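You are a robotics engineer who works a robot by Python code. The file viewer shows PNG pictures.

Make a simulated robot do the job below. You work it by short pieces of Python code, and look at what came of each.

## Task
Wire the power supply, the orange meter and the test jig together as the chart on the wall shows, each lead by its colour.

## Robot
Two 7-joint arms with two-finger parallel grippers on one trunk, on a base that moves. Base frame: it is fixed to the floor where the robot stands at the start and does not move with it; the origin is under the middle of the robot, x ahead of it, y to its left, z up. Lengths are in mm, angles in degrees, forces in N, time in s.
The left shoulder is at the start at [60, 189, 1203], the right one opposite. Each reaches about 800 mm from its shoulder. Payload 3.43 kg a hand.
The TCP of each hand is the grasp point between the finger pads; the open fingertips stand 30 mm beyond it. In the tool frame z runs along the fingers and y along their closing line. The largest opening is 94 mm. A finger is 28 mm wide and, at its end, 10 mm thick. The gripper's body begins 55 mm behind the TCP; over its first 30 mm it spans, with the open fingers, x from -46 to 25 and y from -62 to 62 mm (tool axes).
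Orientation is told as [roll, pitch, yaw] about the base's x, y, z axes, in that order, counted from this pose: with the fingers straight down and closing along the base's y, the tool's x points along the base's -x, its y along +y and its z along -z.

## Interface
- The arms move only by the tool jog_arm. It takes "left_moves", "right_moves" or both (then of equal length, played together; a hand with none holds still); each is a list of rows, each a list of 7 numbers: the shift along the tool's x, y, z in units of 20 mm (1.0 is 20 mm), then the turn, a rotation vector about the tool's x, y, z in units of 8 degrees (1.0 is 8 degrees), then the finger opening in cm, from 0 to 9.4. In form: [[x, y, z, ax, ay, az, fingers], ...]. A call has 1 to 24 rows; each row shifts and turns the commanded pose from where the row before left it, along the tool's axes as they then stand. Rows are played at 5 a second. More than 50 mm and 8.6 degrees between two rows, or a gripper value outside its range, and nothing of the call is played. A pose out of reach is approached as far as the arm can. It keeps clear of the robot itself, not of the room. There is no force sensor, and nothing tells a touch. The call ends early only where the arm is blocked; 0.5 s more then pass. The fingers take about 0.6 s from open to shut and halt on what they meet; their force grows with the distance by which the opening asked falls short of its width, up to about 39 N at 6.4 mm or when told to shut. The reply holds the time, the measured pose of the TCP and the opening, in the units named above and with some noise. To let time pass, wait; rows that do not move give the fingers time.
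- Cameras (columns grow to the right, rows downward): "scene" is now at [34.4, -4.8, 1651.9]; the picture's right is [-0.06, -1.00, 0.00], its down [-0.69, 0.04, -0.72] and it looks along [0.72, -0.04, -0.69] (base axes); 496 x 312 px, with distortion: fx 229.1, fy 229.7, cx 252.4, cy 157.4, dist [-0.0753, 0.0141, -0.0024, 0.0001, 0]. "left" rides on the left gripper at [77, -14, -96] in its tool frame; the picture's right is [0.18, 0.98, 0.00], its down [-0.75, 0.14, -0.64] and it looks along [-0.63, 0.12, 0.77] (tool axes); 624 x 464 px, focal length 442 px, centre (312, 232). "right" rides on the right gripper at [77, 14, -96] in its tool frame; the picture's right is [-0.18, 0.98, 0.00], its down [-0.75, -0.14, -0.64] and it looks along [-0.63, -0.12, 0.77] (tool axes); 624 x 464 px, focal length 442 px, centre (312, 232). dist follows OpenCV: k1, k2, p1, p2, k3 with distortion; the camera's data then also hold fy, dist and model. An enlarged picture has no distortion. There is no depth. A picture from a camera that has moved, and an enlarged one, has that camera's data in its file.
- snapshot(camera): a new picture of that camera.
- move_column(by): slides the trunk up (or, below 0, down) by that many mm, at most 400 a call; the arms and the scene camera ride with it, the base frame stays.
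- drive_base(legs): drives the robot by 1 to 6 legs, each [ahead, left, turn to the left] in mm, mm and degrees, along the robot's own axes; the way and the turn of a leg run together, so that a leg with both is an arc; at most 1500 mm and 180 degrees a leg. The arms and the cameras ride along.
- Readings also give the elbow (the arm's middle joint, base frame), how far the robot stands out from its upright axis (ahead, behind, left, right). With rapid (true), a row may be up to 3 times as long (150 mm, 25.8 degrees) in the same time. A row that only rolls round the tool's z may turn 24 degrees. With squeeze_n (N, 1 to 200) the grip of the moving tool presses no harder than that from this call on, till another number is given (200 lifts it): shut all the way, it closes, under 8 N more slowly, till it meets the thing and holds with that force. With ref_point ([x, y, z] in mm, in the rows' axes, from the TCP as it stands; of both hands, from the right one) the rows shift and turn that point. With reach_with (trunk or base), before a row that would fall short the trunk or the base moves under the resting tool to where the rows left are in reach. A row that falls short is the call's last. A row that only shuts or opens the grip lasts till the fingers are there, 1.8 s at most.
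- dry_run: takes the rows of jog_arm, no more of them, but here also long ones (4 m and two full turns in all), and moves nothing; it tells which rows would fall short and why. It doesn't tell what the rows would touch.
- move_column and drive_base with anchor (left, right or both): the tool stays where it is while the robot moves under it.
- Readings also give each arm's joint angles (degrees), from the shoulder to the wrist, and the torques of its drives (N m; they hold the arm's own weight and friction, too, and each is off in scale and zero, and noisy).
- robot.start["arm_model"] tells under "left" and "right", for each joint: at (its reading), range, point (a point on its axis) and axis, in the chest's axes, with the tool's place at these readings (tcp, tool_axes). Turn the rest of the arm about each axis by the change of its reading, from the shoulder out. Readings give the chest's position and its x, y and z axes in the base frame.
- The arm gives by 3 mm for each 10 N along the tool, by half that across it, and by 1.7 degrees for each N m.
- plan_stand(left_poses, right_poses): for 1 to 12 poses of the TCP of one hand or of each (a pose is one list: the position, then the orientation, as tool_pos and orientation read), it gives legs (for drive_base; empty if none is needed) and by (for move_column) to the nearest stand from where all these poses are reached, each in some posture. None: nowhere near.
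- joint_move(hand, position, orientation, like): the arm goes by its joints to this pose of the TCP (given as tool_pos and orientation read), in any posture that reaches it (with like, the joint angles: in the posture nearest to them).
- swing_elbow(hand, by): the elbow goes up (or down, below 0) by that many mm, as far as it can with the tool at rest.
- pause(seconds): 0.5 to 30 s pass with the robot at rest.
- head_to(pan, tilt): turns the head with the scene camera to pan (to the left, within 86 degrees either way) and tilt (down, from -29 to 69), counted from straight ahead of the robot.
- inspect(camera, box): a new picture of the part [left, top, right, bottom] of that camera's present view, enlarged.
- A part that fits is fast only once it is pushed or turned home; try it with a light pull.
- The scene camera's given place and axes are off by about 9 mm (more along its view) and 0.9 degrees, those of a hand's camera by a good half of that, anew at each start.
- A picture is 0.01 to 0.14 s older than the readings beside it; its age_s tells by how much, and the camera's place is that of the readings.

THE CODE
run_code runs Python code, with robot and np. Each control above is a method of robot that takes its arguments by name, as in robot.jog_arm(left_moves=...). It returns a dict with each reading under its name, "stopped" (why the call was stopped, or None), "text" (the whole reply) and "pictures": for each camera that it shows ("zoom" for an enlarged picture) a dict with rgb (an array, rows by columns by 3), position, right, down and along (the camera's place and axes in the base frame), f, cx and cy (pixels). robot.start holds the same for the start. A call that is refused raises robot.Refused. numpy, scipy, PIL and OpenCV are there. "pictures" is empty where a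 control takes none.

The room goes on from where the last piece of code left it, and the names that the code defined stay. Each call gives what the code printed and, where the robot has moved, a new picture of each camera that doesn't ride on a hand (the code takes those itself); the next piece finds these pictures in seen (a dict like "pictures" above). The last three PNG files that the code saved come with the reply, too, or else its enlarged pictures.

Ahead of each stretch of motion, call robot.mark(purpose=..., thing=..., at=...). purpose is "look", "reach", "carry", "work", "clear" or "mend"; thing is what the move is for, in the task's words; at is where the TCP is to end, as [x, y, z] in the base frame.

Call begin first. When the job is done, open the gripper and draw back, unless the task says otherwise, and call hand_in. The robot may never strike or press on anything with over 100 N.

Request:
begin()

```text
The code runs in /workdir/runs/start0.
time: 0.0
left_tool_pos: [492.2, 167.3, 1017.4]
left_orientation: [0.0, 0.2, -0.1]
left_finger_gap: 94.1
left_joint angles: [-2.8, 36.9, 9.8, 94.8, 0.0, 38.5, 2.9]
left_joint torques: [0.42, -12.71, -8.29, -3.68, 0.02, 0.0, -0.07]
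left_elbow: [292.8, 175.2, 1412.7]
right_tool_pos: [330.1, -114.5, 992.1]
right_orientation: [0.0, 0.1, 0.0]
right_finger_gap: 93.9
right_joint angles: [-15.6, 15.4, 26.9, 122.4, 0.0, 15.3, 15.6]
right_joint torques: [-0.27, -6.7, -5.38, -1.46, -0.02, 0.06, -0.01]
right_elbow: [225.2, -142.7, 1451.1]
trunk travel left (down, up): [-775.0, 215.0]
robot x, y, heading: [-0.4, 3.3, 0.1]
stands out: [538.0, 230.0, 258.0, 269.0]
chest position: [1.7, 0.6, 1202.0]
chest axes: [[1.0, 0.0, -0.0017], [0.0, 1.0, -0.0002], [0.0017, 0.0002, 1.0]]
head pan, tilt: [-3.2, 43.4]
at 0 s; pictures: scene
```

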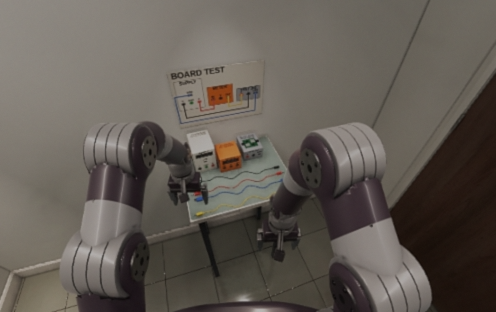

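```python
from PIL import Image
import cv2, json
def sv(p,name,scale=1):
    im=Image.fromarray(p['rgb'])
    if scale!=1: im=im.resize((int(im.width*scale),int(im.height*scale)),Image.LANCZOS)
    im.save(name)
print(robot.start.keys())
print(robot.start['arm_model'])
r=robot.inspect(camera='scene',box=[160,52,280,132]); z1=r['pictures']['zoom']
print({k:v for k,v in z1.items() if k!='rgb'}, z1['rgb'].shape)
r=robot.inspect(camera='scene',box=[170,120,300,230]); z2=r['pictures']['zoom']
print(r['text'])
```

```text
dict_keys(['stopped', 'text', 'time', 'left_tool_pos', 'left_orientation', 'left_finger_gap', 'left_joint angles', 'left_joint torques', 'left_elbow', 'right_tool_pos', 'right_orientation', 'right_finger_gap', 'right_joint angles', 'right_joint torques', 'right_elbow', 'trunk travel left (down, up)', 'robot x, y, heading', 'stands out', 'chest position', 'chest axes', 'head pan, tilt', 'pictures', 'arm_model'])
{'left': {'at': [-2.84, 36.86, 9.79, 94.77, -0.01, 38.55, 2.85], 'range': [[-129.0, 129.0], [-18.0, 155.0], [-26.0, 95.0], [2.0, 147.0], [-164.0, 164.0], [-115.0, 55.0], [-172.0, 172.0]], 'point': [[58.1, 188.6, -99.5], [58.0, 188.6, 0.5], [152.9, 183.9, 127.7], [291.8, 177.0, 211.7], [372.9, 172.9, 165.8], [487.7, 167.3, 22.3], [487.8, 167.3, -47.7]], 'axis': [[-0.0017, -0.0002, 1.0], [0.0496, 0.9988, 0.0002], [0.0496, 0.9988, 0.0002], [0.0496, 0.9988, 0.0002], [-0.6242, 0.0308, 0.7806], [0.0497, 0.9988, 0.0003], [-0.0024, -0.0002, 1.0]], 'slides': [False, False, False, False, False, False, False], 'tcp': [488.2, 167.3, -182.7], 'tool_axes': [[-1.0, 0.0, -0.0024], [0.0, 1.0, 0.0002], [0.0024, 0.0002, -1.0]]}, 'right': {'at': [-15.55, 15.43, 26.88, 122.4, -0.04, 15.26, 15.58], 'range': [[-129.0, 129.0], [-18.0, 155.0], [-26.0, 95.0], [2.0, 147.0], [-164.0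, 164.0], [-115.0, 55.0], [-172.0, 172.0]], 'point': [[58.1, -189.0, -99.5], [58.0, -189.0, 0.5], [98.4, -177.7, 153.6], [225.9, -142.2, 247.9], [280.2, -127.1, 173.6], [327.3, -114.1, -3.7], [327.4, -114.1, -73.7]], 'axis': [[0.0017, 0.0002, -1.0], [-0.2681, 0.9634, -0.0003], [-0.2681, 0.9634, -0.0003], [-0.2681, 0.9634, -0.0003], [0.2558, 0.0709, -0.9641], [-0.2688, 0.9632, -0.0005], [0.0023, 0.0001, -1.0]], 'slides': [False, False, False, False, False, False, False], 'tcp': [327.7, -114.1, -208.7], 'tool_axes': [[-1.0, -0.0001, -0.0023], [-0.0001, 1.0, 0.0001], [0.0023, 0.0001, -1.0]]}}
{'position': array([  34.4,   -4.8, 1651.9]), 'right': array([-5.500e-02, -9.985e-01,  3.000e-04]), 'down': array([-0.6877,  0.0377, -0.725 ]), 'along': array([ 0.7239, -0.0401, -0.6887]), 'f': 867.8, 'cx': 374.4, 'cy': 407.6, 'age_s': 0.031} (312, 496, 3)
2.79 times; it has an f, cx and cy of its own
at 0 s; pictures: 002_zoom.png, 003_zoom.png
```

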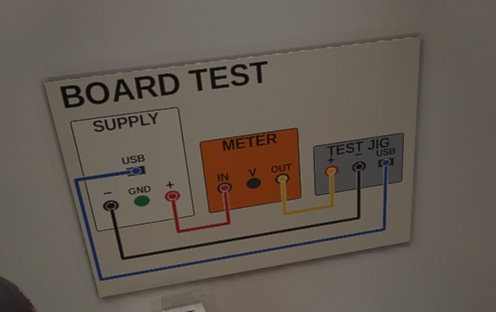

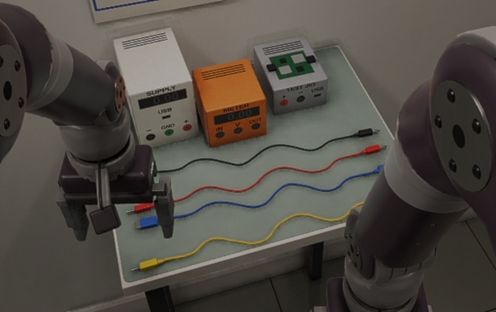

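```python
def zoom(cam,box,name=None,scale=2):
    r=robot.inspect(camera=cam,box=box); p=r['pictures']['zoom']
    if name: sv(p,name,scale)
    return p
za=zoom('scene',[188,128,268,178],'a.png')
zb=zoom('scene',[186,165,246,222],'b.png')
zc=zoom('scene',[235,155,295,205],'c.png')
```

```text
at 0 s; pictures: a.png, b.png, c.png
```

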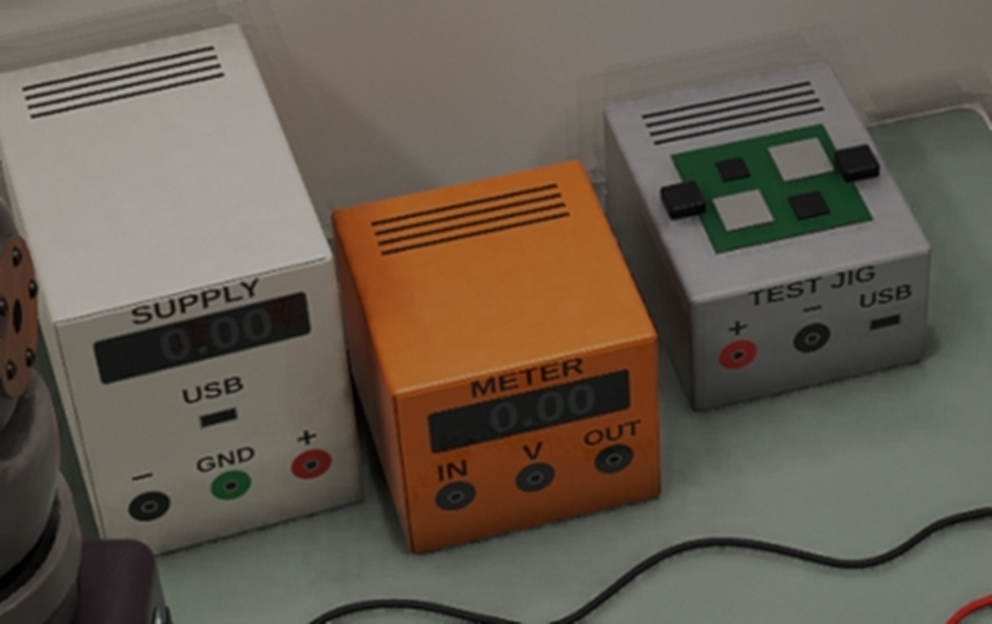

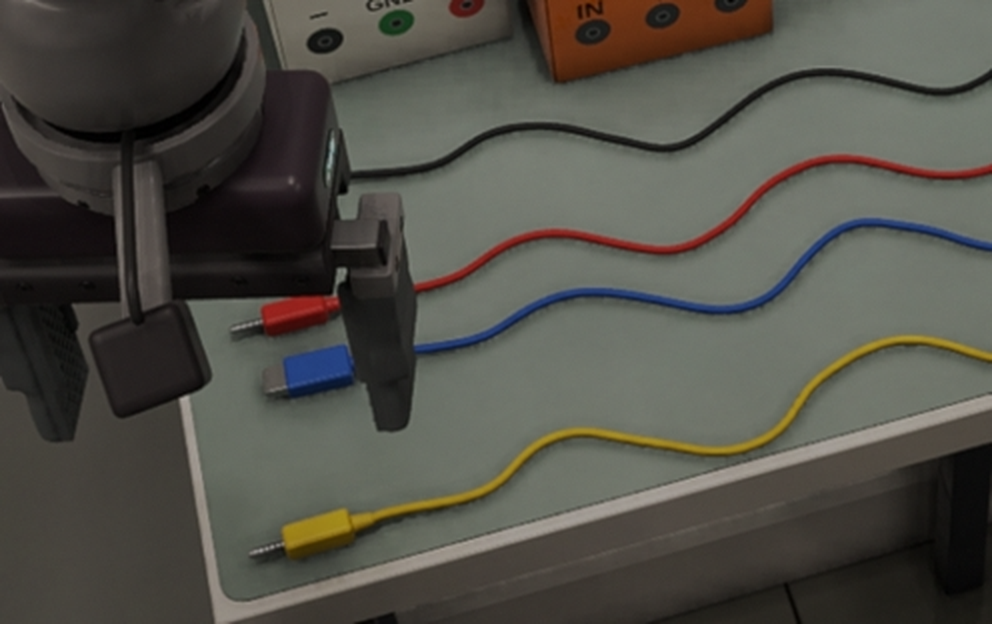

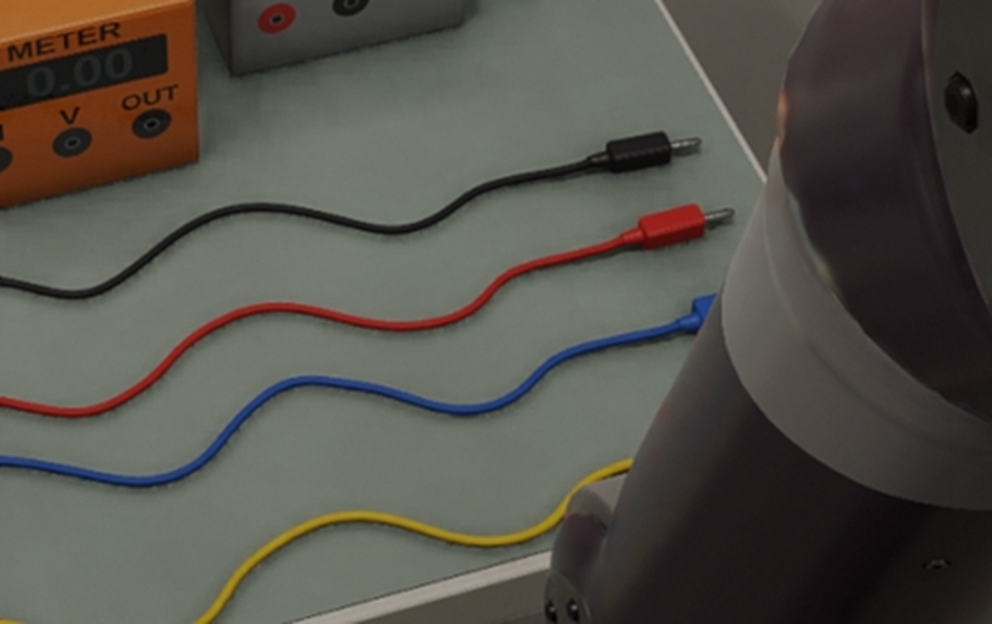

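```python
L0=robot.snapshot(camera='left')['pictures']['left']; sv(L0,'l.png',1.5)
R0=robot.snapshot(camera='right')['pictures']['right']; sv(R0,'r.png',1.5)
S0=robot.snapshot(camera='scene')['pictures']['scene']; sv(S0,'s.png',2.5)
for p in (L0,R0,S0): print({k:v for k,v in p.items() if k!='rgb'})
```

```text
{'position': array([ 415. ,  153.9, 1115.1]), 'right': array([-0.1855,  0.9826,  0.0011]), 'down': array([0.7548, 0.1418, 0.6405]), 'along': array([ 0.6293,  0.1196, -0.768 ]), 'f': 442.0, 'cx': 312.0, 'cy': 232.0, 'age_s': 0.03}
{'position': array([ 253.6, -100.2, 1089.3]), 'right': array([ 0.1842,  0.9829, -0.0018]), 'down': array([ 0.7549, -0.1403,  0.6406]), 'along': array([ 0.6294, -0.1194, -0.7679]), 'f': 442.0, 'cx': 312.0, 'cy': 232.0, 'age_s': 0.049}
{'position': array([  34.4,   -4.8, 1651.9]), 'right': array([-5.500e-02, -9.985e-01,  3.000e-04]), 'down': array([-0.6877,  0.0377, -0.725 ]), 'along': array([ 0.7239, -0.0401, -0.6887]), 'f': 229.1, 'cx': 252.4, 'cy': 157.4, 'fy': 229.7, 'dist': array([-0.0753,  0.0141, -0.0024,  0.0001,  0.    ]), 'model': 'radial', 'age_s': 0.031}
at 0 s; pictures: l.png, r.png, s.png
```

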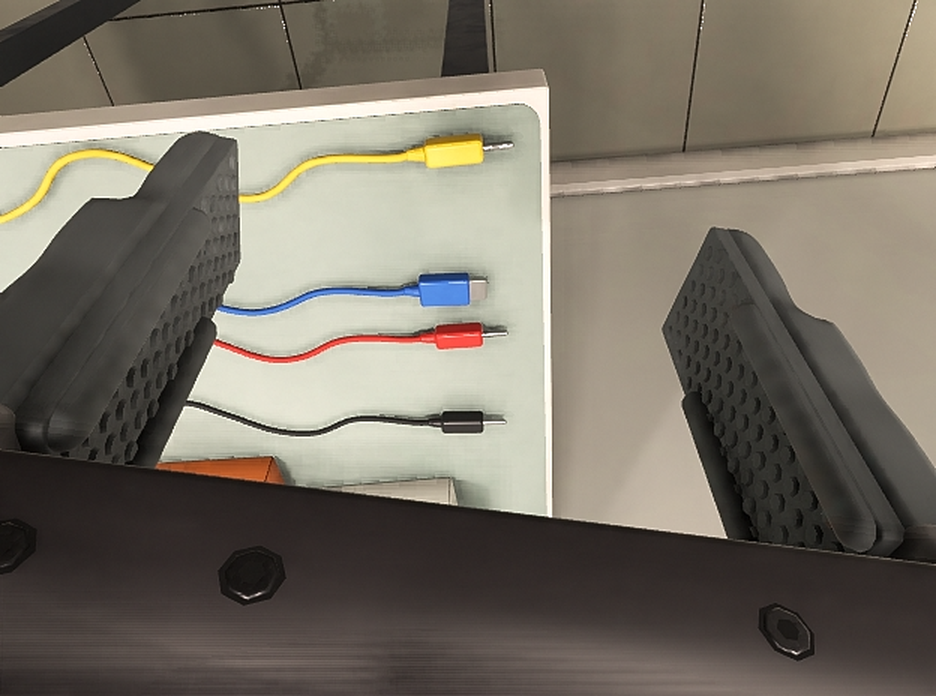

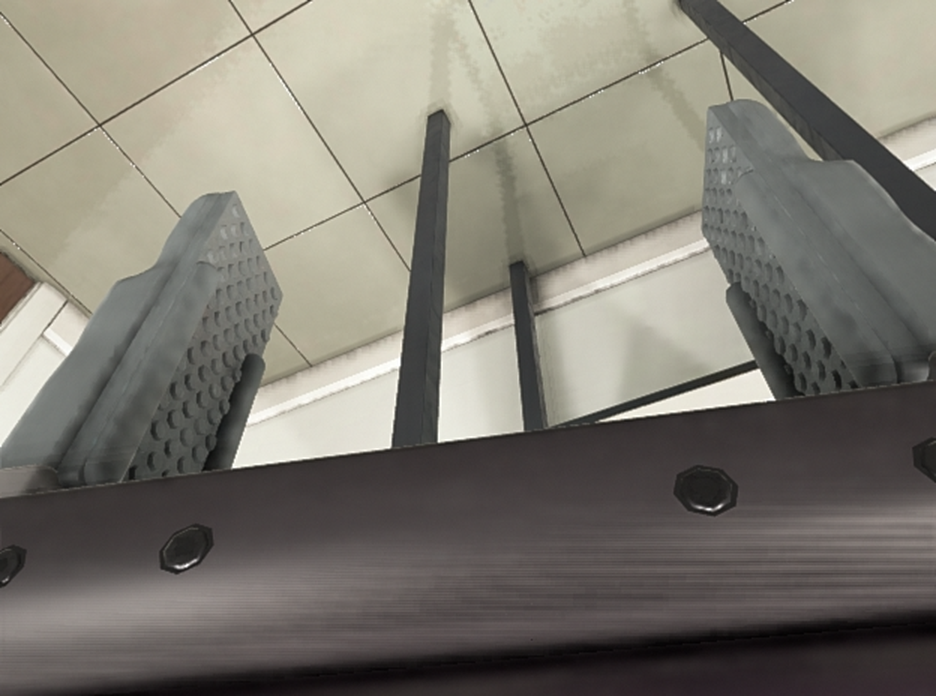

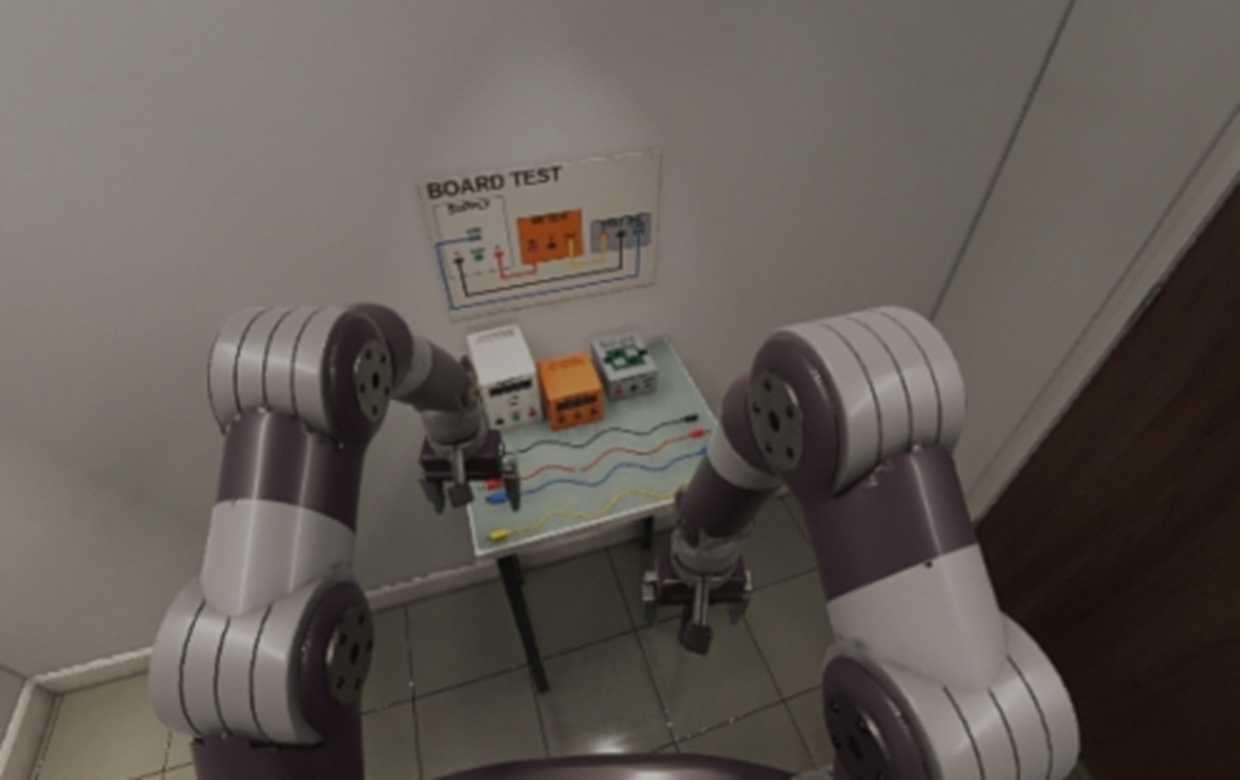

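```python
from scipy.spatial.transform import Rotation as Rot
np.set_printoptions(precision=2,suppress=True,linewidth=160)
def ray(p,u,v):
    x=(u-p['cx'])/p['f']; y=(v-p['cy'])/p.get('fy',p['f'])
    if 'dist' in p:
        K=np.array([[p['f'],0,p['cx']],[0,p['fy'],p['cy']],[0,0,1]])
        x,y=cv2.undistortPoints(np.array([[[u,v]]],float),K,np.array(p['dist']))[0,0]
    d=np.array(p['along'])+x*np.array(p['right'])+y*np.array(p['down'])
    return np.array(p['position'],float),d/np.linalg.norm(d)
def proj(p,X):
    d=np.array(X,float)-p['position']
    z=d@p['along']; x=d@p['right']/z; y=d@p['down']/z
    if 'dist' in p:
        k1,k2,p1,p2,k3=p['dist']; r2=x*x+y*y; s=1+k1*r2+k2*r2*r2
        x,y=x*s+2*p1*x*y+p2*(r2+2*x*x), y*s+p1*(r2+2*y*y)+2*p2*x*y
    return np.array([p['cx']+p['f']*x,p['cy']+p.get('fy',p['f'])*y])
def tri(rays):
    A=np.zeros((3,3));b=np.zeros(3)
    for o,d in rays:
        M=np.eye(3)-np.outer(d,d);A+=M;b+=M@o
    X=np.linalg.solve(A,b)
    return X,[float(np.linalg.norm(np.cross(X-o,d))) for o,d in rays]
def onz(p,u,v,z):
    o,d=ray(p,u,v); return o+d*(z-o[2])/d[2]
la=zoom('left',[250,70,390,174],'a.png',1.5)
lb=zoom('left',[250,160,390,264],'b.png',1.5)
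lc=zoom('left',[230,250,370,354],'c.png',1.5)
print(la['rgb'].shape, la['f'])
```

```text
(464, 624, 3) 1969.9
at 0 s; pictures: a.png, b.png, c.png
```

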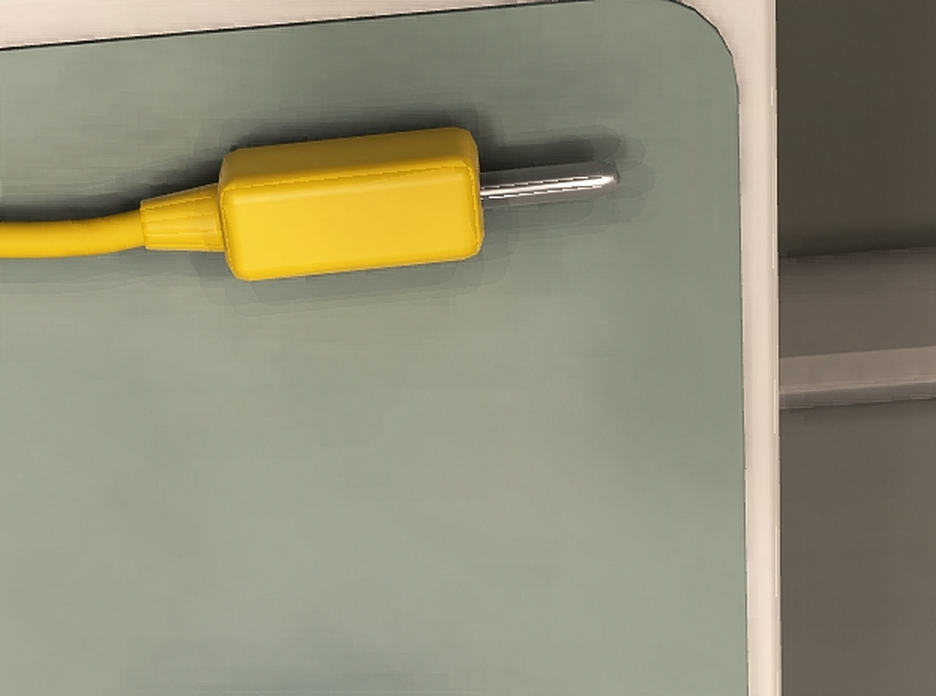

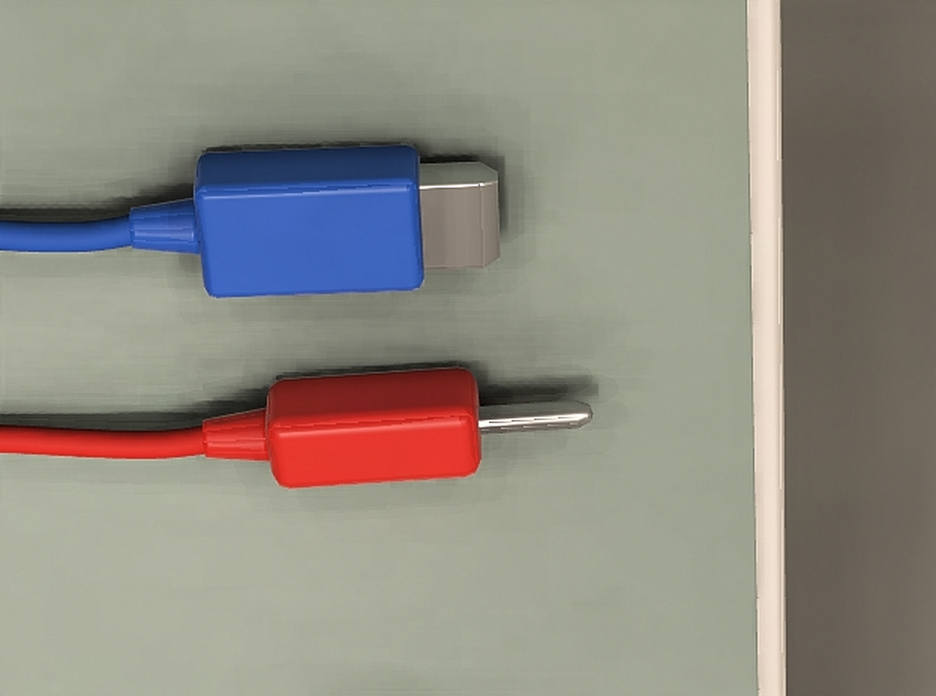

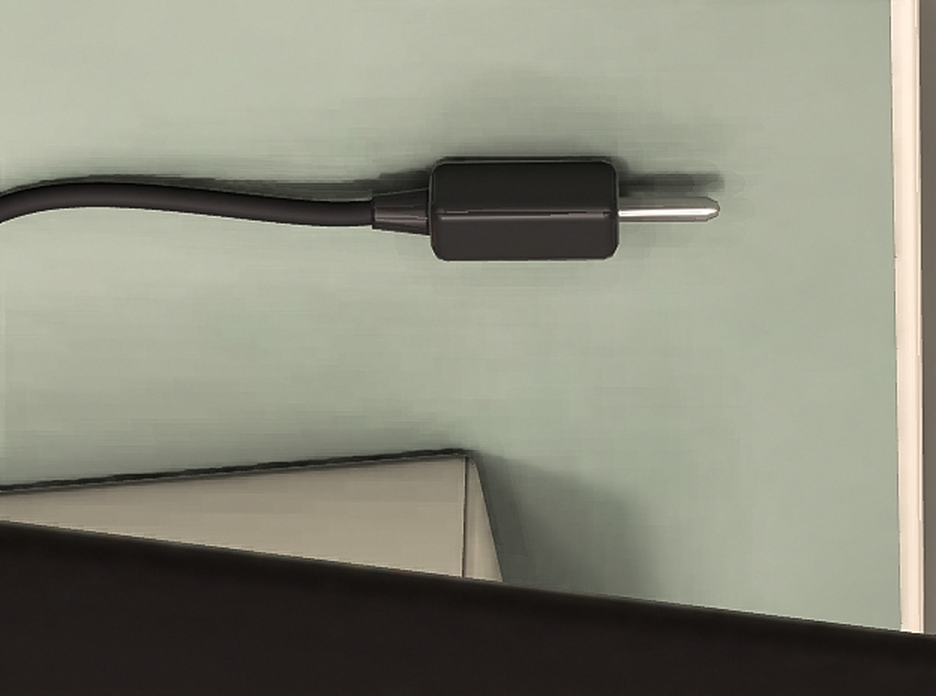

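```python
# points in zb (x2) and left zooms (x1.5)
pairs={'ytip':((zb,249/2,555/2),(la,620/1.5,177/1.5)),
'rtip':((zb,230/2,332/2),(lb,593/1.5,412/1.5)),
'ycab':((zb,374/2,519/2),(la,143/1.5,224/1.5)),
'corner':((zb,217/2,620/2),(L0,549/1.5,87/1.5)),
'bluetopc':((zb,318/2,366/2),(lb,312/1.5,240/1.5)),
'meterBL':((zb,555/2,81/2),(L0,274/1.5,457/1.5)),
}
for k,(a,b) in pairs.items():
    print(k,tri([ray(*a),ray(*b)]))
for z in (780,800,820,840,860):
    A=np.array([onz(*a,z) for a,b in pairs.values()]);B=np.array([onz(*b,z) for a,b in pairs.values()])
    print(z,(A-B)[:,:2].round(1).tolist(), np.std(A[:,:2]-A[:,:2].mean(0))/np.std(B[:,:2]-B[:,:2].mean(0)))
```

```text
ytip (array([476.26, 176.68, 961.8 ]), [0.20146555420434276, 0.2014655542044237])
rtip (array([ 509.55,  178.13, 1013.02]), [12.939289909421632, 12.939289909421428])
ycab (array([501.87, 147.69, 931.86]), [5.953840400872613, 5.953840400872593])
corner (array([467.93, 187.63, 938.89]), [2.0389197274220803, 2.0389197274221296])
bluetopc (array([541.84, 166.26, 953.15]), [11.437114073695305, 11.437114073695334])
meterBL (array([781.22,  97.19, 831.08]), [14.786886303041388, 14.786886303041445])
780 [[44.1, 20.2], [33.2, 18.3], [42.0, 25.9], [47.3, 18.7], [35.4, 22.9], [23.2, 31.8]] 0.9189181665390127
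800 [[39.2, 17.9], [33.2, 17.0], [37.9, 21.5], [41.2, 16.8], [34.5, 19.9], [28.9, 24.7]] 0.9548272449553005
820 [[34.4, 15.7], [33.1, 15.7], [33.7, 17.1], [35.1, 15.0], [33.5, 16.8], [34.6, 17.7]] 0.9956037009949412
840 [[29.6, 13.4], [33.1, 14.4], [29.5, 12.7], [29.0, 13.1], [32.6, 13.8], [40.4, 10.6]] 1.0423091219258416
860 [[24.7, 11.1], [33.0, 13.1], [25.3, 8.3], [22.9, 11.3], [31.7, 10.7], [46.1, 3.5]] 1.096338011446456
at 0 s; pictures: none, as the robot has not moved
```

```python
off=np.array([34,16,0])
ZT=818
def sc(p,u,v,z=ZT,s=2): return onz(p,u/s,v/s,z)-off
print('table NL',sc(zb,217,620),'far R',sc(za,985,103))
print('table front pt',sc(zb,992,420),sc(zc,560,562))
print('table right edge',sc(zc,660,0),sc(zc,767,183))
for n,(u,v) in dict(supBL=(112,562),supBR=(360,501),metBL=(414,552),metBR=(660,496),jigBL=(696,410),jigBR=(923,361)).items(): print(n,sc(za,u,v))
for n,(u,v) in dict(blackRtip=(701,143),blackRc=(638,151),redRtip=(734,212),redRc=(672,226),blueRback=(697,316)).items(): print(n,sc(zc,u,v,ZT+7))
for n,(p,u,v) in dict(ytip=(la,620,177),yback=(la,143,224),btip=(lb,498,215),bback=(lb,132,228),rtip=(lb,593,412),rback=(lb,204,438),ktip=(lc,720,208),kback=(lc,373,212)).items(): print(n,onz(p,u/1.5,v/1.5,ZT+7))
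print('supBL',onz(lc,470/1.5,455/1.5,ZT))
# yellow body corners
for n,(u,v,z) in dict(t1=(228,195,13),t2=(478,165,13),t3=(482,255,13),t4=(240,280,13),b1=(225,150,0),b2=(470,127,0)).items(): print(n,onz(la,u/1.5,v/1.5,ZT+z))
for n,(u,v,z) in dict(t1=(198,195,10),t2=(420,185,10),t3=(424,288,10),t4=(207,296,10),b1=(200,152,0),b2=(416,146,0)).items(): print(n,onz(lb,u/1.5,v/1.5,ZT+z))
def onplane(p,u,v,P0,n):
    o,d=ray(p,u,v); return o+d*((P0-o)@n)/(d@n)
for nm,(a,b),pts in [('sup',((112,562),(360,501)),dict(minus=(149,506),gnd=(230,485),plus=(311,464),usb=(218,417),TL=(57,320),TR=(331,260))),('met',((414,552),(660,496)),dict(IN=(455,496),V=(535,477),OUT=(614,458),TL=(396,393),TR=(657,338))),('jig',((696,410),(923,361)),dict(plus=(737,355),minus=(812,338),usb=(886,322),TL=(691,300),TR=(930,250)))]:
    A=onz(za,a[0]/2,a[1]/2,ZT);B=onz(za,b[0]/2,b[1]/2,ZT);t=(B-A)/np.linalg.norm(B-A);n=np.array([-t[1],t[0],0])
    print(nm,n,np.degrees(np.arctan2(n[1],n[0])))
    for k,(u,v) in pts.items(): print('  ',k,onplane(za,u/2,v/2,A,n)-off)
zd=zoom('scene',[196,148,226,172],'a.png'); ze=zoom('scene',[238,142,268,162],'b.png')
```

```text
table NL [506.86 206.58 818.  ] far R [1052.51 -167.23  818.  ]
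table front pt [580.79 -92.9  818.  ] [ 597.89 -132.95  818.  ]
table right edge [ 887.44 -208.61  818.  ] [ 777.57 -236.82  818.  ]
supBL [777.91 211.04 818.  ]
supBR [806.31 114.12 818.  ]
metBL [776.75  90.89 818.  ]
metBR [802.43  -8.12 818.  ]
jigBL [851.81 -24.24 818.  ]
jigBR [ 876.51 -122.38  818.  ]
blackRtip [ 794.59 -211.97  825.  ]
blackRc [ 791.51 -185.9   825.  ]
redRtip [ 756.13 -219.4   825.  ]
redRc [ 750.03 -193.88  825.  ]
blueRback [ 703.32 -196.89  825.  ]
ytip [530.76 197.35 825.  ]
yback [544.73 150.28 825.  ]
btip [610.31 201.18 825.  ]
bback [620.21 158.66 825.  ]
rtip [637.4  218.97 825.  ]
rback [650.56 171.63 825.  ]
ktip [707.38 234.02 825.  ]
kback [717.19 186.1  825.  ]
supBL [775.69 209.85 818.  ]
t1 [537.45 158.32 831.  ]
t2 [529.78 182.3  831.  ]
t3 [538.96 184.57 831.  ]
t4 [546.17 160.84 831.  ]
b1 [538.31 157.51 818.  ]
b2 [531.21 181.98 818.  ]
t1 [612.   165.61 828.  ]
t2 [605.82 190.88 828.  ]
t3 [620.31 194.12 828.  ]
t4 [626.3  168.71 828.  ]
b1 [612.67 165.39 818.  ]
b2 [607.04 190.65 818.  ]
sup [0.96 0.28 0.  ] 16.329093329581934
   minus [783.22 192.92 843.77]
   gnd [792.31 161.88 844.53]
   plus [801.52 130.44 845.31]
   usb [792.47 161.33 882.25]
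   TL [778.38 209.44 948.76]
   TR [807.16 111.2  948.06]
met [0.97 0.25 0.  ] 14.54134126001952
   IN [781.53  72.48 844.35]
   V [789.71  40.96 844.96]
   OUT [797.88   9.45 845.7 ]
   TL [777.12  89.47 906.26]
   TR [802.9   -9.92 905.72]
jig [0.97 0.24 0.  ] 14.128051997255508
   plus [856.31 -42.1  844.71]
   minus [864.3  -73.85 845.33]
   usb [ 872.27 -105.54  845.51]
   TL [851.69 -23.77 880.71]
   TR [ 876.77 -123.39  881.  ]
at 0 s; pictures: a.png, b.png
```

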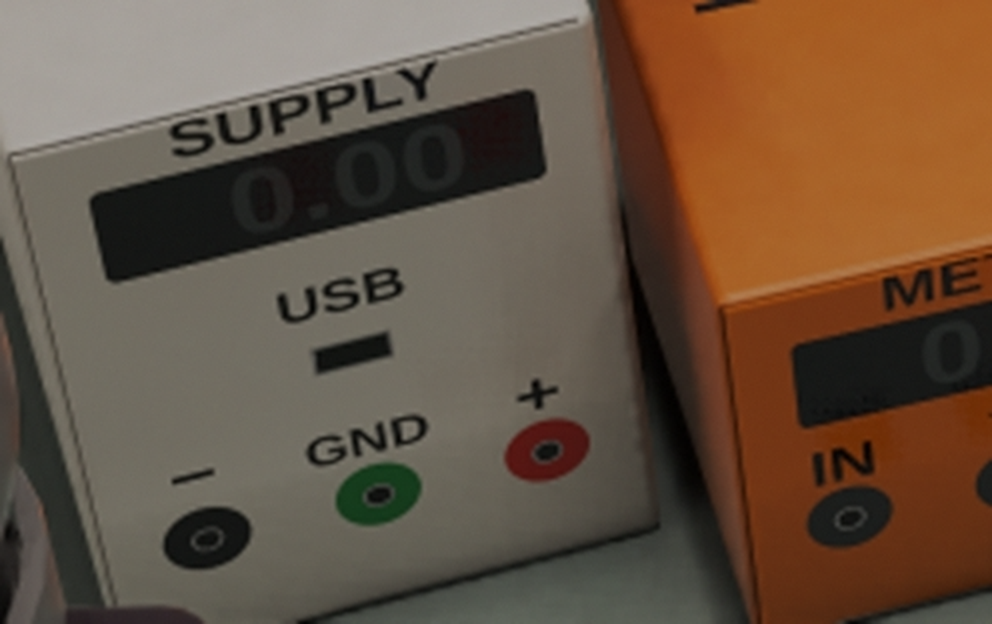

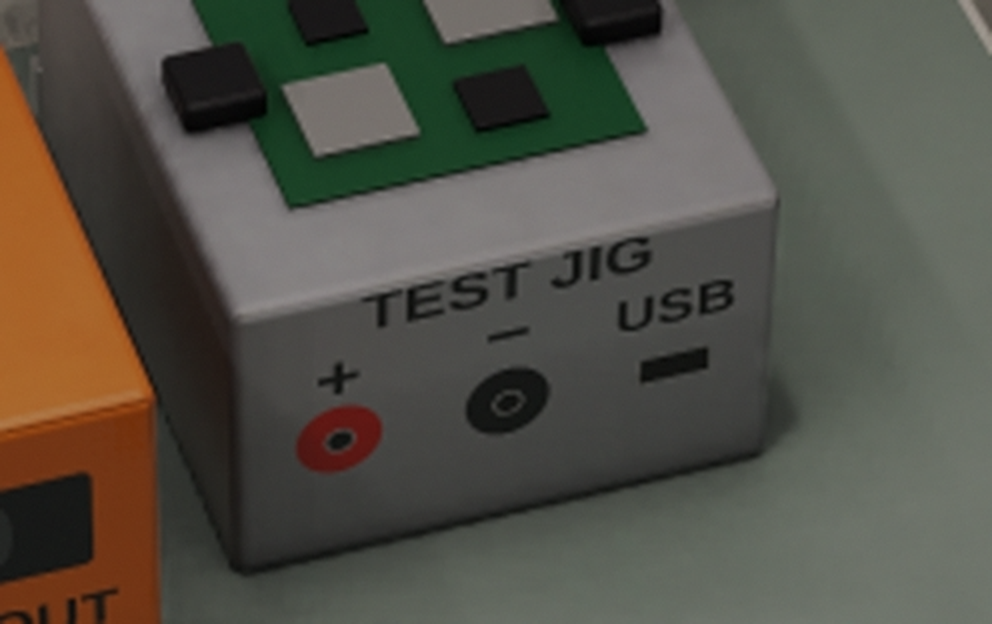

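```python
fa=zoom('left',[20,70,280,330],'a.png',1.5)
fb=zoom('left',[400,130,624,380],'b.png',1.5)
fs=zoom('scene',[250,215,310,270],'c.png',2)
print(fa['rgb'].shape,fa['f'],fb['f'])
```

```text
(464, 624, 3) 788.7 820.3
at 0 s; pictures: a.png, b.png, c.png
```

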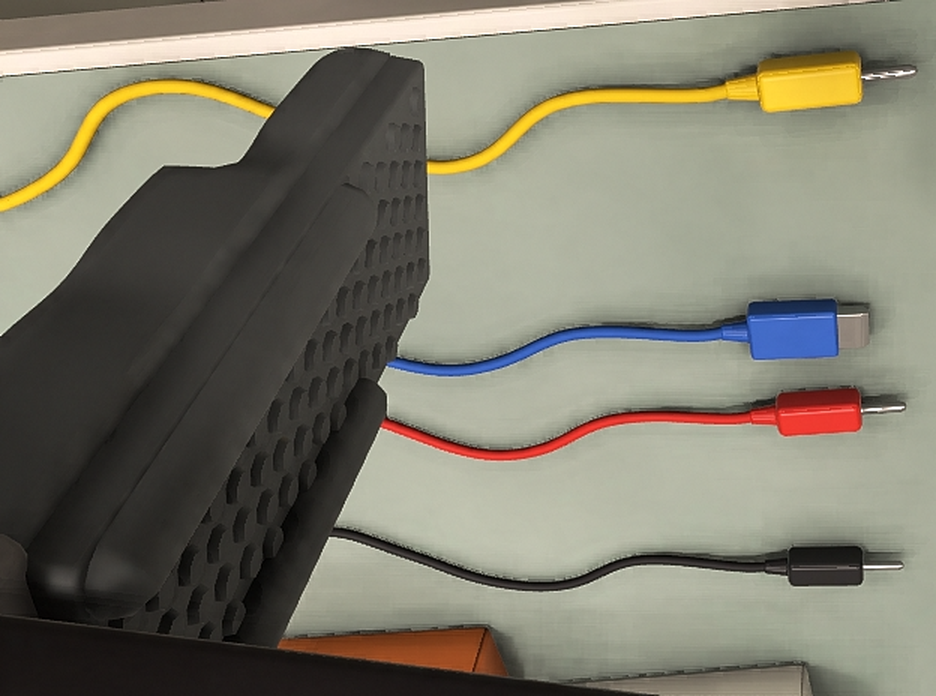

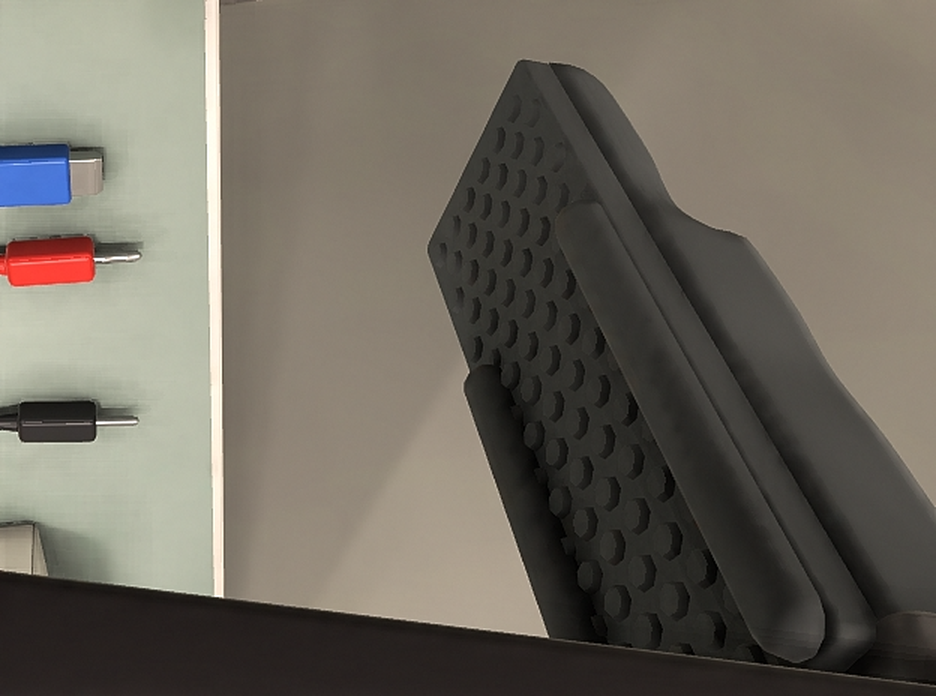

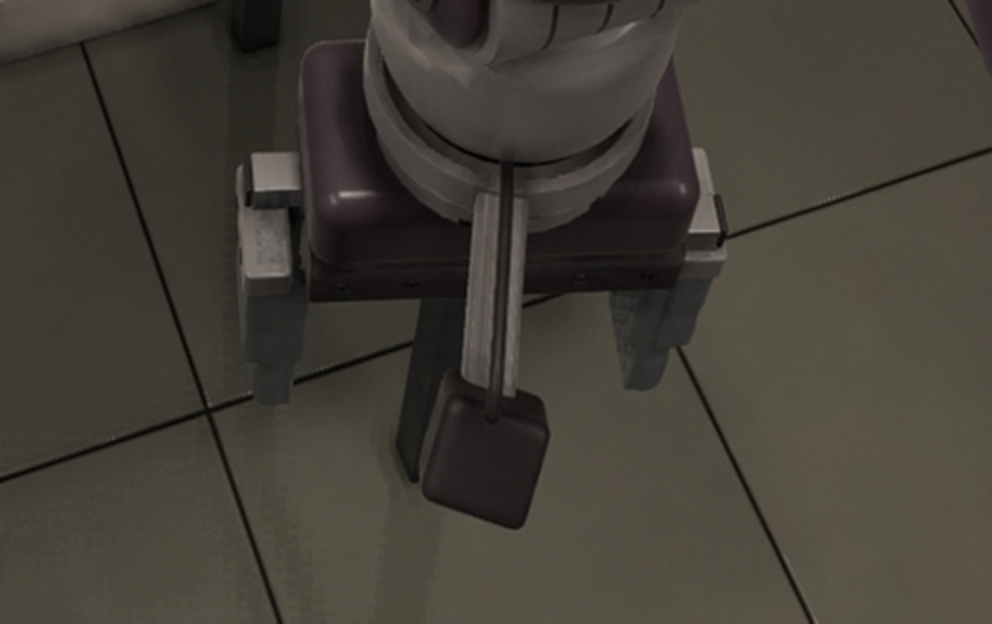

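```python
R_def=np.diag([-1.,1,-1])
def Rof(o): return Rot.from_euler('xyz',o,degrees=True).as_matrix()@R_def
def ori(R): return Rot.from_matrix(R@R_def.T).as_euler('xyz',degrees=True)
st=robot.snapshot(camera='left'); print(st.keys()); print(st['text'])
s0=robot.start
PL=np.array(s0['left_tool_pos']);RL=Rof(s0['left_orientation'])
def totool(p,P,R):
    q=dict(p); q['position']=R.T@(p['position']-P)
    for k in('right','down','along'): q[k]=R.T@p[k]
    return q
ta=totool(fa,PL,RL);tb=totool(fb,PL,RL)
print(ta['position'],ta['right'],ta['down'],ta['along'])
ey=np.array([0,1.,0])
for n,(u,v) in dict(c1=(423,62),c2=(429,277),r1=(345,184),r2=(372,379)).items(): print(n,onplane(ta,u/1.5,v/1.5,-47*ey,ey))
for n,(u,v) in dict(c1=(520,60),c2=(427,249),r1=(562,208),r2=(468,372)).items(): print(n,onplane(tb,u/1.5,v/1.5,47*ey,ey))
ra=zoom('right',[0,100,280,340],'a.png',1.5)
rb=zoom('right',[400,40,624,280],'b.png',1.5)
```

```text
dict_keys(['stopped', 'text', 'taken', 'pictures'])
taken
[ 77.52 -13.53 -97.43] [ 0.19  0.98 -0.  ] [-0.75  0.14 -0.64] [-0.63  0.12  0.77]
c1 [ 19.67 -47.    24.12]
c2 [ -7.23 -47.    23.51]
r1 [ 19.3  -47.    -2.09]
r2 [ -5.41 -47.     1.01]
c1 [20.97 47.   19.75]
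c2 [-5.8  47.   20.11]
r1 [16.59 47.   -1.23]
r2 [-6.37 47.   -0.79]
at 0 s; pictures: a.png, b.png
```

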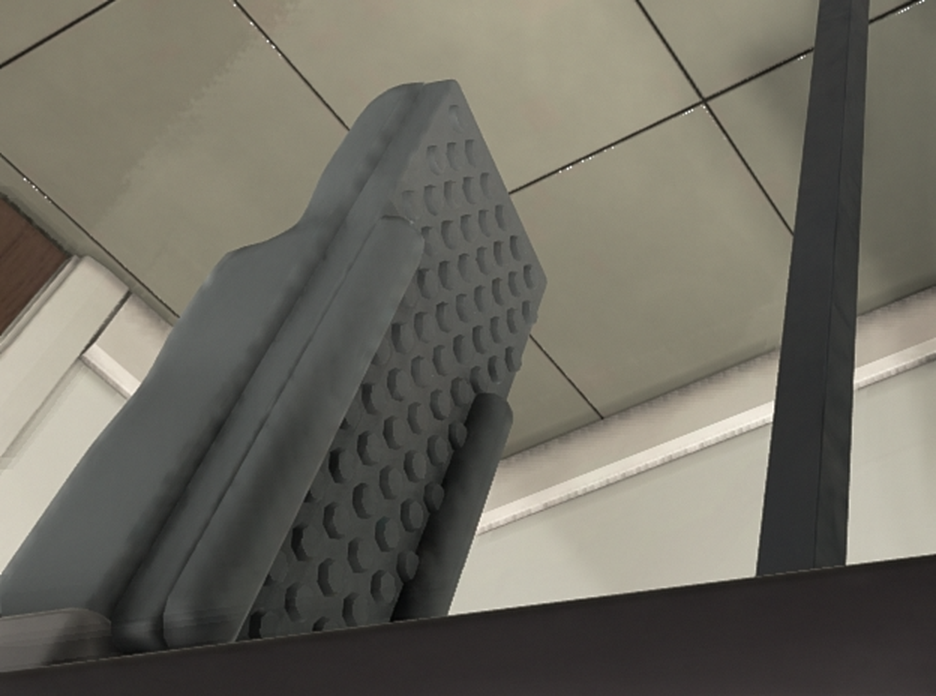

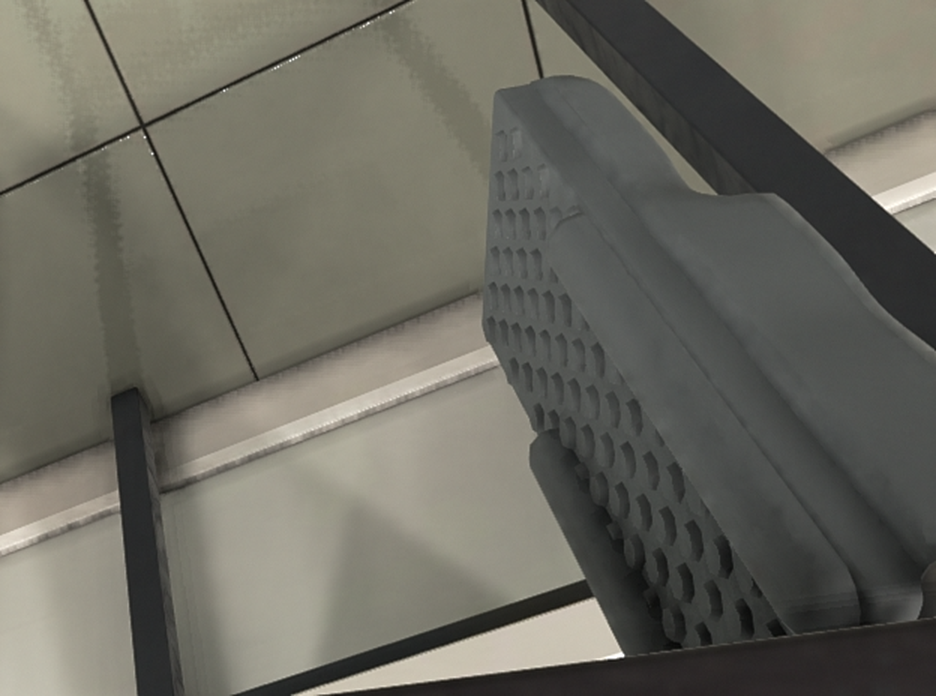

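```python
from scipy.optimize import least_squares
AM=robot.start['arm_model']
def fk(h,q,full=False):
    m=AM[h];R=np.eye(3);t=np.zeros(3);pts=[]
    for i in range(7):
        a=np.array(m['axis'][i]);a=a/np.linalg.norm(a);p=np.array(m['point'][i])
        pts.append(R@p+t)
        Ri=Rot.from_rotvec(a*np.radians(q[i]-m['at'][i])).as_matrix()
        t=R@(p-Ri@p)+t;R=R@Ri
    P=R@np.array(m['tcp'])+t;Rt=R@np.array(m['tool_axes']).T
    return (P,Rt,pts) if full else (P,Rt)
def ik(h,P,R,q0=None):
    m=AM[h];lo,hi=np.array(m['range']).T
    q0=np.array(m['at']) if q0 is None else q0
    def f(q):
        p,r=fk(h,q);return np.r_[p-P,200*Rot.from_matrix(r@R.T).as_rotvec(),0.003*(q-(lo+hi)/2)*np.array([0,1,2,1,0,1,0])]
    s=least_squares(f,np.clip(q0,lo+.1,hi-.1),bounds=(lo,hi));return s.x,np.linalg.norm(s.fun[:6])
TY=14.3
U=np.array([np.cos(np.radians(TY)),np.sin(np.radians(TY)),0]);V=np.array([-U[1],U[0],0]);Z=np.array([0,0,1.])
def T2B(u,v,z): return u*U+v*V+z*Z
def B2T(P): return np.array([P@U,P@V,P[2]])
def Rg(yaw,th): return Rof([0,-th,yaw])
print(Rg(0,25))
poses={'left':[(743,14,853,90,25),(563,22,853,90,15),(641,10,853,90,10),(779,-6,874,0,25),(781,-72,874,0,25),(790,-39,910,0,10),(752,-188,874,0,15),(700,-188,900,0,15)],
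'right':[(718,-365,853,-90,15),(560,-365,853,-90,15),(633,-365,853,-90,10),(796,-285,874,0,15),(752,-123,874,0,15),(796,-252,874,0,15),(800,-318,874,0,10),(700,-123,900,0,15)]}
for su,dz in ((200,0),(200,-80)):
  print('stand',su,dz)
  for h in poses:
    for (u,v,z,yw,th) in poses[h]:
        q,e=ik(h,np.array([u-su,v+172,z-1202-dz]),Rg(yw,th));print(h,(u,v,z,yw,th),q.round(0),round(e,1))
for k in range(3):
    print(robot.snapshot(camera='left')['pictures']['left']['position'])
```

```text
[[-0.91  0.    0.42]
 [ 0.    1.    0.  ]
 [-0.42  0.   -0.91]]
stand 200 0
left (743, 14, 853, 90, 25) [-10.  65.  25.  52. -34.  47. 126.] 0.0
left (563, 22, 853, 90, 15) [ -9.  42.  36. 101. 103. -15.  -4.] 0.0
left (641, 10, 853, 90, 10) [ -6.  46.  34.  84. 149. -20. -55.] 0.0
left (779, -6, 874, 0, 25) [ -3.  51.  31.  72. -57.   1.  59.] 0.0
left (781, -72, 874, 0, 25) [-11.  53.  31.  69. -56.   6.  66.] 0.0
left (790, -39, 910, 0, 10) [-6. 54. 26. 57. -2. 33.  8.] 0.0
left (752, -188, 874, 0, 15) [-25.  58.  27.  58. -15.  24.  38.] 0.0
left (700, -188, 900, 0, 15) [-28.  46.  30.  75. -24.  17.  50.] 0.0
right (718, -365, 853, -90, 15) [ -6.  57.  30.  62. 154. -36. -62.] 0.0
right (560, -365, 853, -90, 15) [ -9.  42.  36. 102. 101. -15.  -2.] 0.0
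right (633, -365, 853, -90, 10) [ -5.  46.  34.  86. 146. -18. -53.] 0.0
right (796, -285, 874, 0, 15) [-9. 59. 27. 57. -6. 23. 14.] 0.0
right (752, -123, 874, 0, 15) [-28.  61.  26.  53. -15.  28.  41.] 0.0
right (796, -252, 874, 0, 15) [-13.  60.  26.  54.  -8.  25.  19.] 0.0
right (800, -318, 874, 0, 10) [-5. 62. 25. 51. -2. 32.  6.] 0.0
right (700, -123, 900, 0, 15) [-31.  49.  29.  70. -22.  21.  51.] 0.0
stand 200 -80
left (743, 14, 853, 90, 25) [-10.  52.  26.  60. -32.  51. 123.] 0.0
left (563, 22, 853, 90, 15) [ -9.  28.  32. 110. -52.  19. 149.] 0.0
left (641, 10, 853, 90, 10) [ -6.  34.  30.  92. -23.  26. 117.] 0.0
left (779, -6, 874, 0, 25) [ -3.  39.  30.  79. -10.   7.  12.] 0.0
left (781, -72, 874, 0, 25) [-11.  41.  30.  76. -27.  11.  37.] 0.0
left (790, -39, 910, 0, 10) [-6. 44. 25. 61. -2. 40.  8.] 0.0
left (752, -188, 874, 0, 15) [-25.  46.  27.  64. -13.  30.  35.] 0.0
left (700, -188, 900, 0, 15) [-28.  35.  29.  79. -17.  25.  42.] 0.0
right (718, -365, 853, -90, 15) [ -6.  45.  28.  71. -23.  40. 115.] 0.0
right (560, -365, 853, -90, 15) [ -9.  27.  34. 109. 129. -19. -31.] 0.0
right (633, -365, 853, -90, 10) [ -5.  33.  31.  95. -25.  24. 118.] 0.0
right (796, -285, 874, 0, 15) [-9. 47. 27. 62. -5. 29. 13.] 0.0
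right (752, -123, 874, 0, 15) [-28.  49.  26.  59. -13.  34.  38.] 0.0
right (796, -252, 874, 0, 15) [-13.  48.  26.  60.  -6.  31.  18.] 0.0
right (800, -318, 874, 0, 10) [-5. 50. 25. 57. -1. 38.  6.] 0.0
right (700, -123, 900, 0, 15) [-31.  38.  28.  74. -17.  28.  45.] 0.0
[ 415.   153.9 1115.1]
[ 415.   153.9 1115.1]
[ 415.   153.9 1115.1]
at 0 s; pictures: none, as the robot has not moved
```

```python
for n,(u,v) in dict(door=(38,283),skirt=(250,385),legNR=(438,112),legFR=(520,265),legNL=(683,5)).items(): print(n,B2T(onz(R0,u/1.5,v/1.5,0)))
for n,(u,v) in dict(legNL=(545,692),cornerL=(50,692)).items(): print(n,B2T(onz(S0,u/2.5,v/2.5,0)))
zf=zoom('scene',[330,100,496,312],'a.png')
```

```text
door [  534.66 -1246.71     0.  ]
skirt [  936.88 -1034.33     0.  ]
legNR [ 563.69 -375.7     0.  ]
legFR [ 896.75 -364.78    0.  ]
legNL [574.06  28.18   0.  ]
legNL [626.67  47.27   0.  ]
cornerL [1001.54 1422.32    0.  ]
at 0 s; pictures: a.png
```

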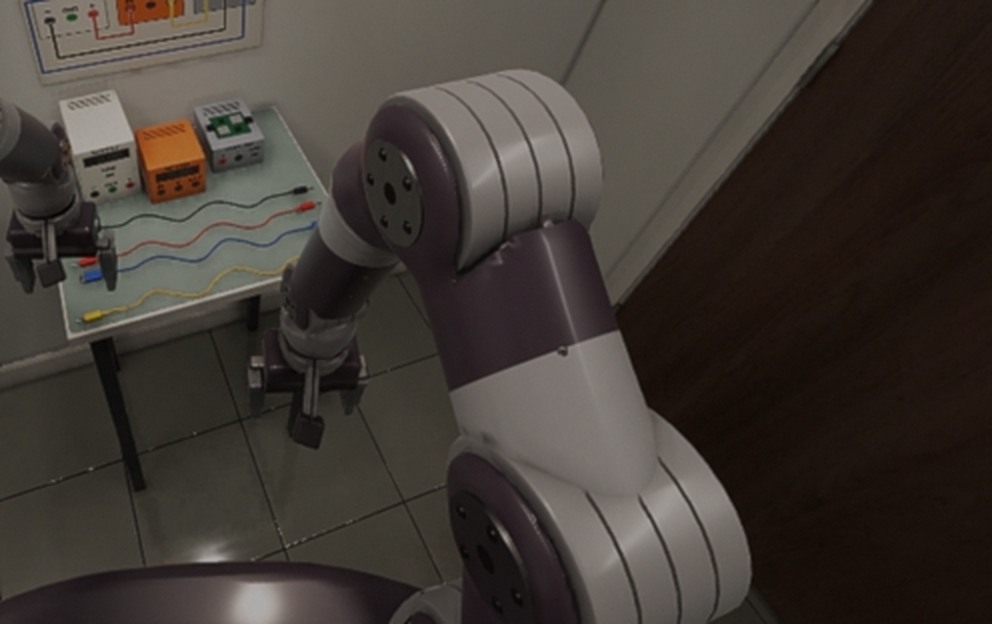

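```python
LOG=[]   # all views with the readings that go with them
def keep(tag,cam,rd,box=None):
    p=robot.snapshot(camera=cam)['pictures'][cam] if box is None else robot.inspect(camera=cam,box=box)['pictures']['zoom']
    p=dict(p);p['cam']=cam;p['tag']=tag;LOG.append(p);return p
def show(r):
    for h in('left','right'):
        print(h,B2T(np.array(r[h+'_tool_pos'])),r[h+'_orientation'],r[h+'_finger_gap'],r[h+'_joint angles'])
    print('t',r['time'],'stopped',r['stopped'],'chest',r['chest position'])
robot.mark(purpose='reach',thing='black lead',at=[673,163,1017])
rd=robot.drive_base(legs=[[220,-147,14.2]])
show(rd);print(rd['text'])
rd1=rd
L1=keep('1','left',rd);R1=keep('1','right',rd);sv(L1,'l.png',1.5);sv(R1,'r.png',1.5)
```

```text
left [ 696.29   -7.21 1016.8 ] [0.0, 0.2, 14.2] 94.1 [-2.8, 36.9, 9.7, 94.6, 0.0, 38.7, 2.8]
right [ 533.81 -288.8   991.8 ] [0.1, 0.3, 14.1] 93.9 [-15.6, 15.5, 26.8, 122.3, 0.0, 15.4, 15.5]
t 2.4 stopped None chest [242.9, -118.0, 1202.3]
time: 2.4
left_tool_pos: [676.5, 165.0, 1016.8]
left_orientation: [0.0, 0.2, 14.2]
left_finger_gap: 94.1
left_joint angles: [-2.8, 36.9, 9.7, 94.6, 0.0, 38.7, 2.8]
left_joint torques: [0.39, -13.24, -7.98, -3.35, 0.0, -0.06, -0.04]
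left_elbow: [481.0, 122.1, 1414.6]
right_tool_pos: [588.6, -148.0, 991.8]
right_orientation: [0.1, 0.3, 14.1]
right_finger_gap: 93.9
right_joint angles: [-15.6, 15.5, 26.8, 122.3, 0.0, 15.4, 15.5]
right_joint torques: [-0.71, -7.19, -5.29, -1.27, 0.0, 0.0, 0.03]
right_elbow: [495.8, -199.1, 1451.7]
trunk travel left (down, up): [-775.0, 215.0]
robot x, y, heading: [238.0, -116.7, 14.0]
stands out: [539.0, 259.0, 260.0, 270.0]
chest position: [242.9, -118.0, 1202.3]
chest axes: [[0.9698, 0.2438, -0.0026], [-0.2438, 0.9698, 0.0002], [0.0026, 0.0005, 1.0]]
head pan, tilt: [-3.2, 43.4]
at 2 s; pictures: scene, l.png, r.png
```

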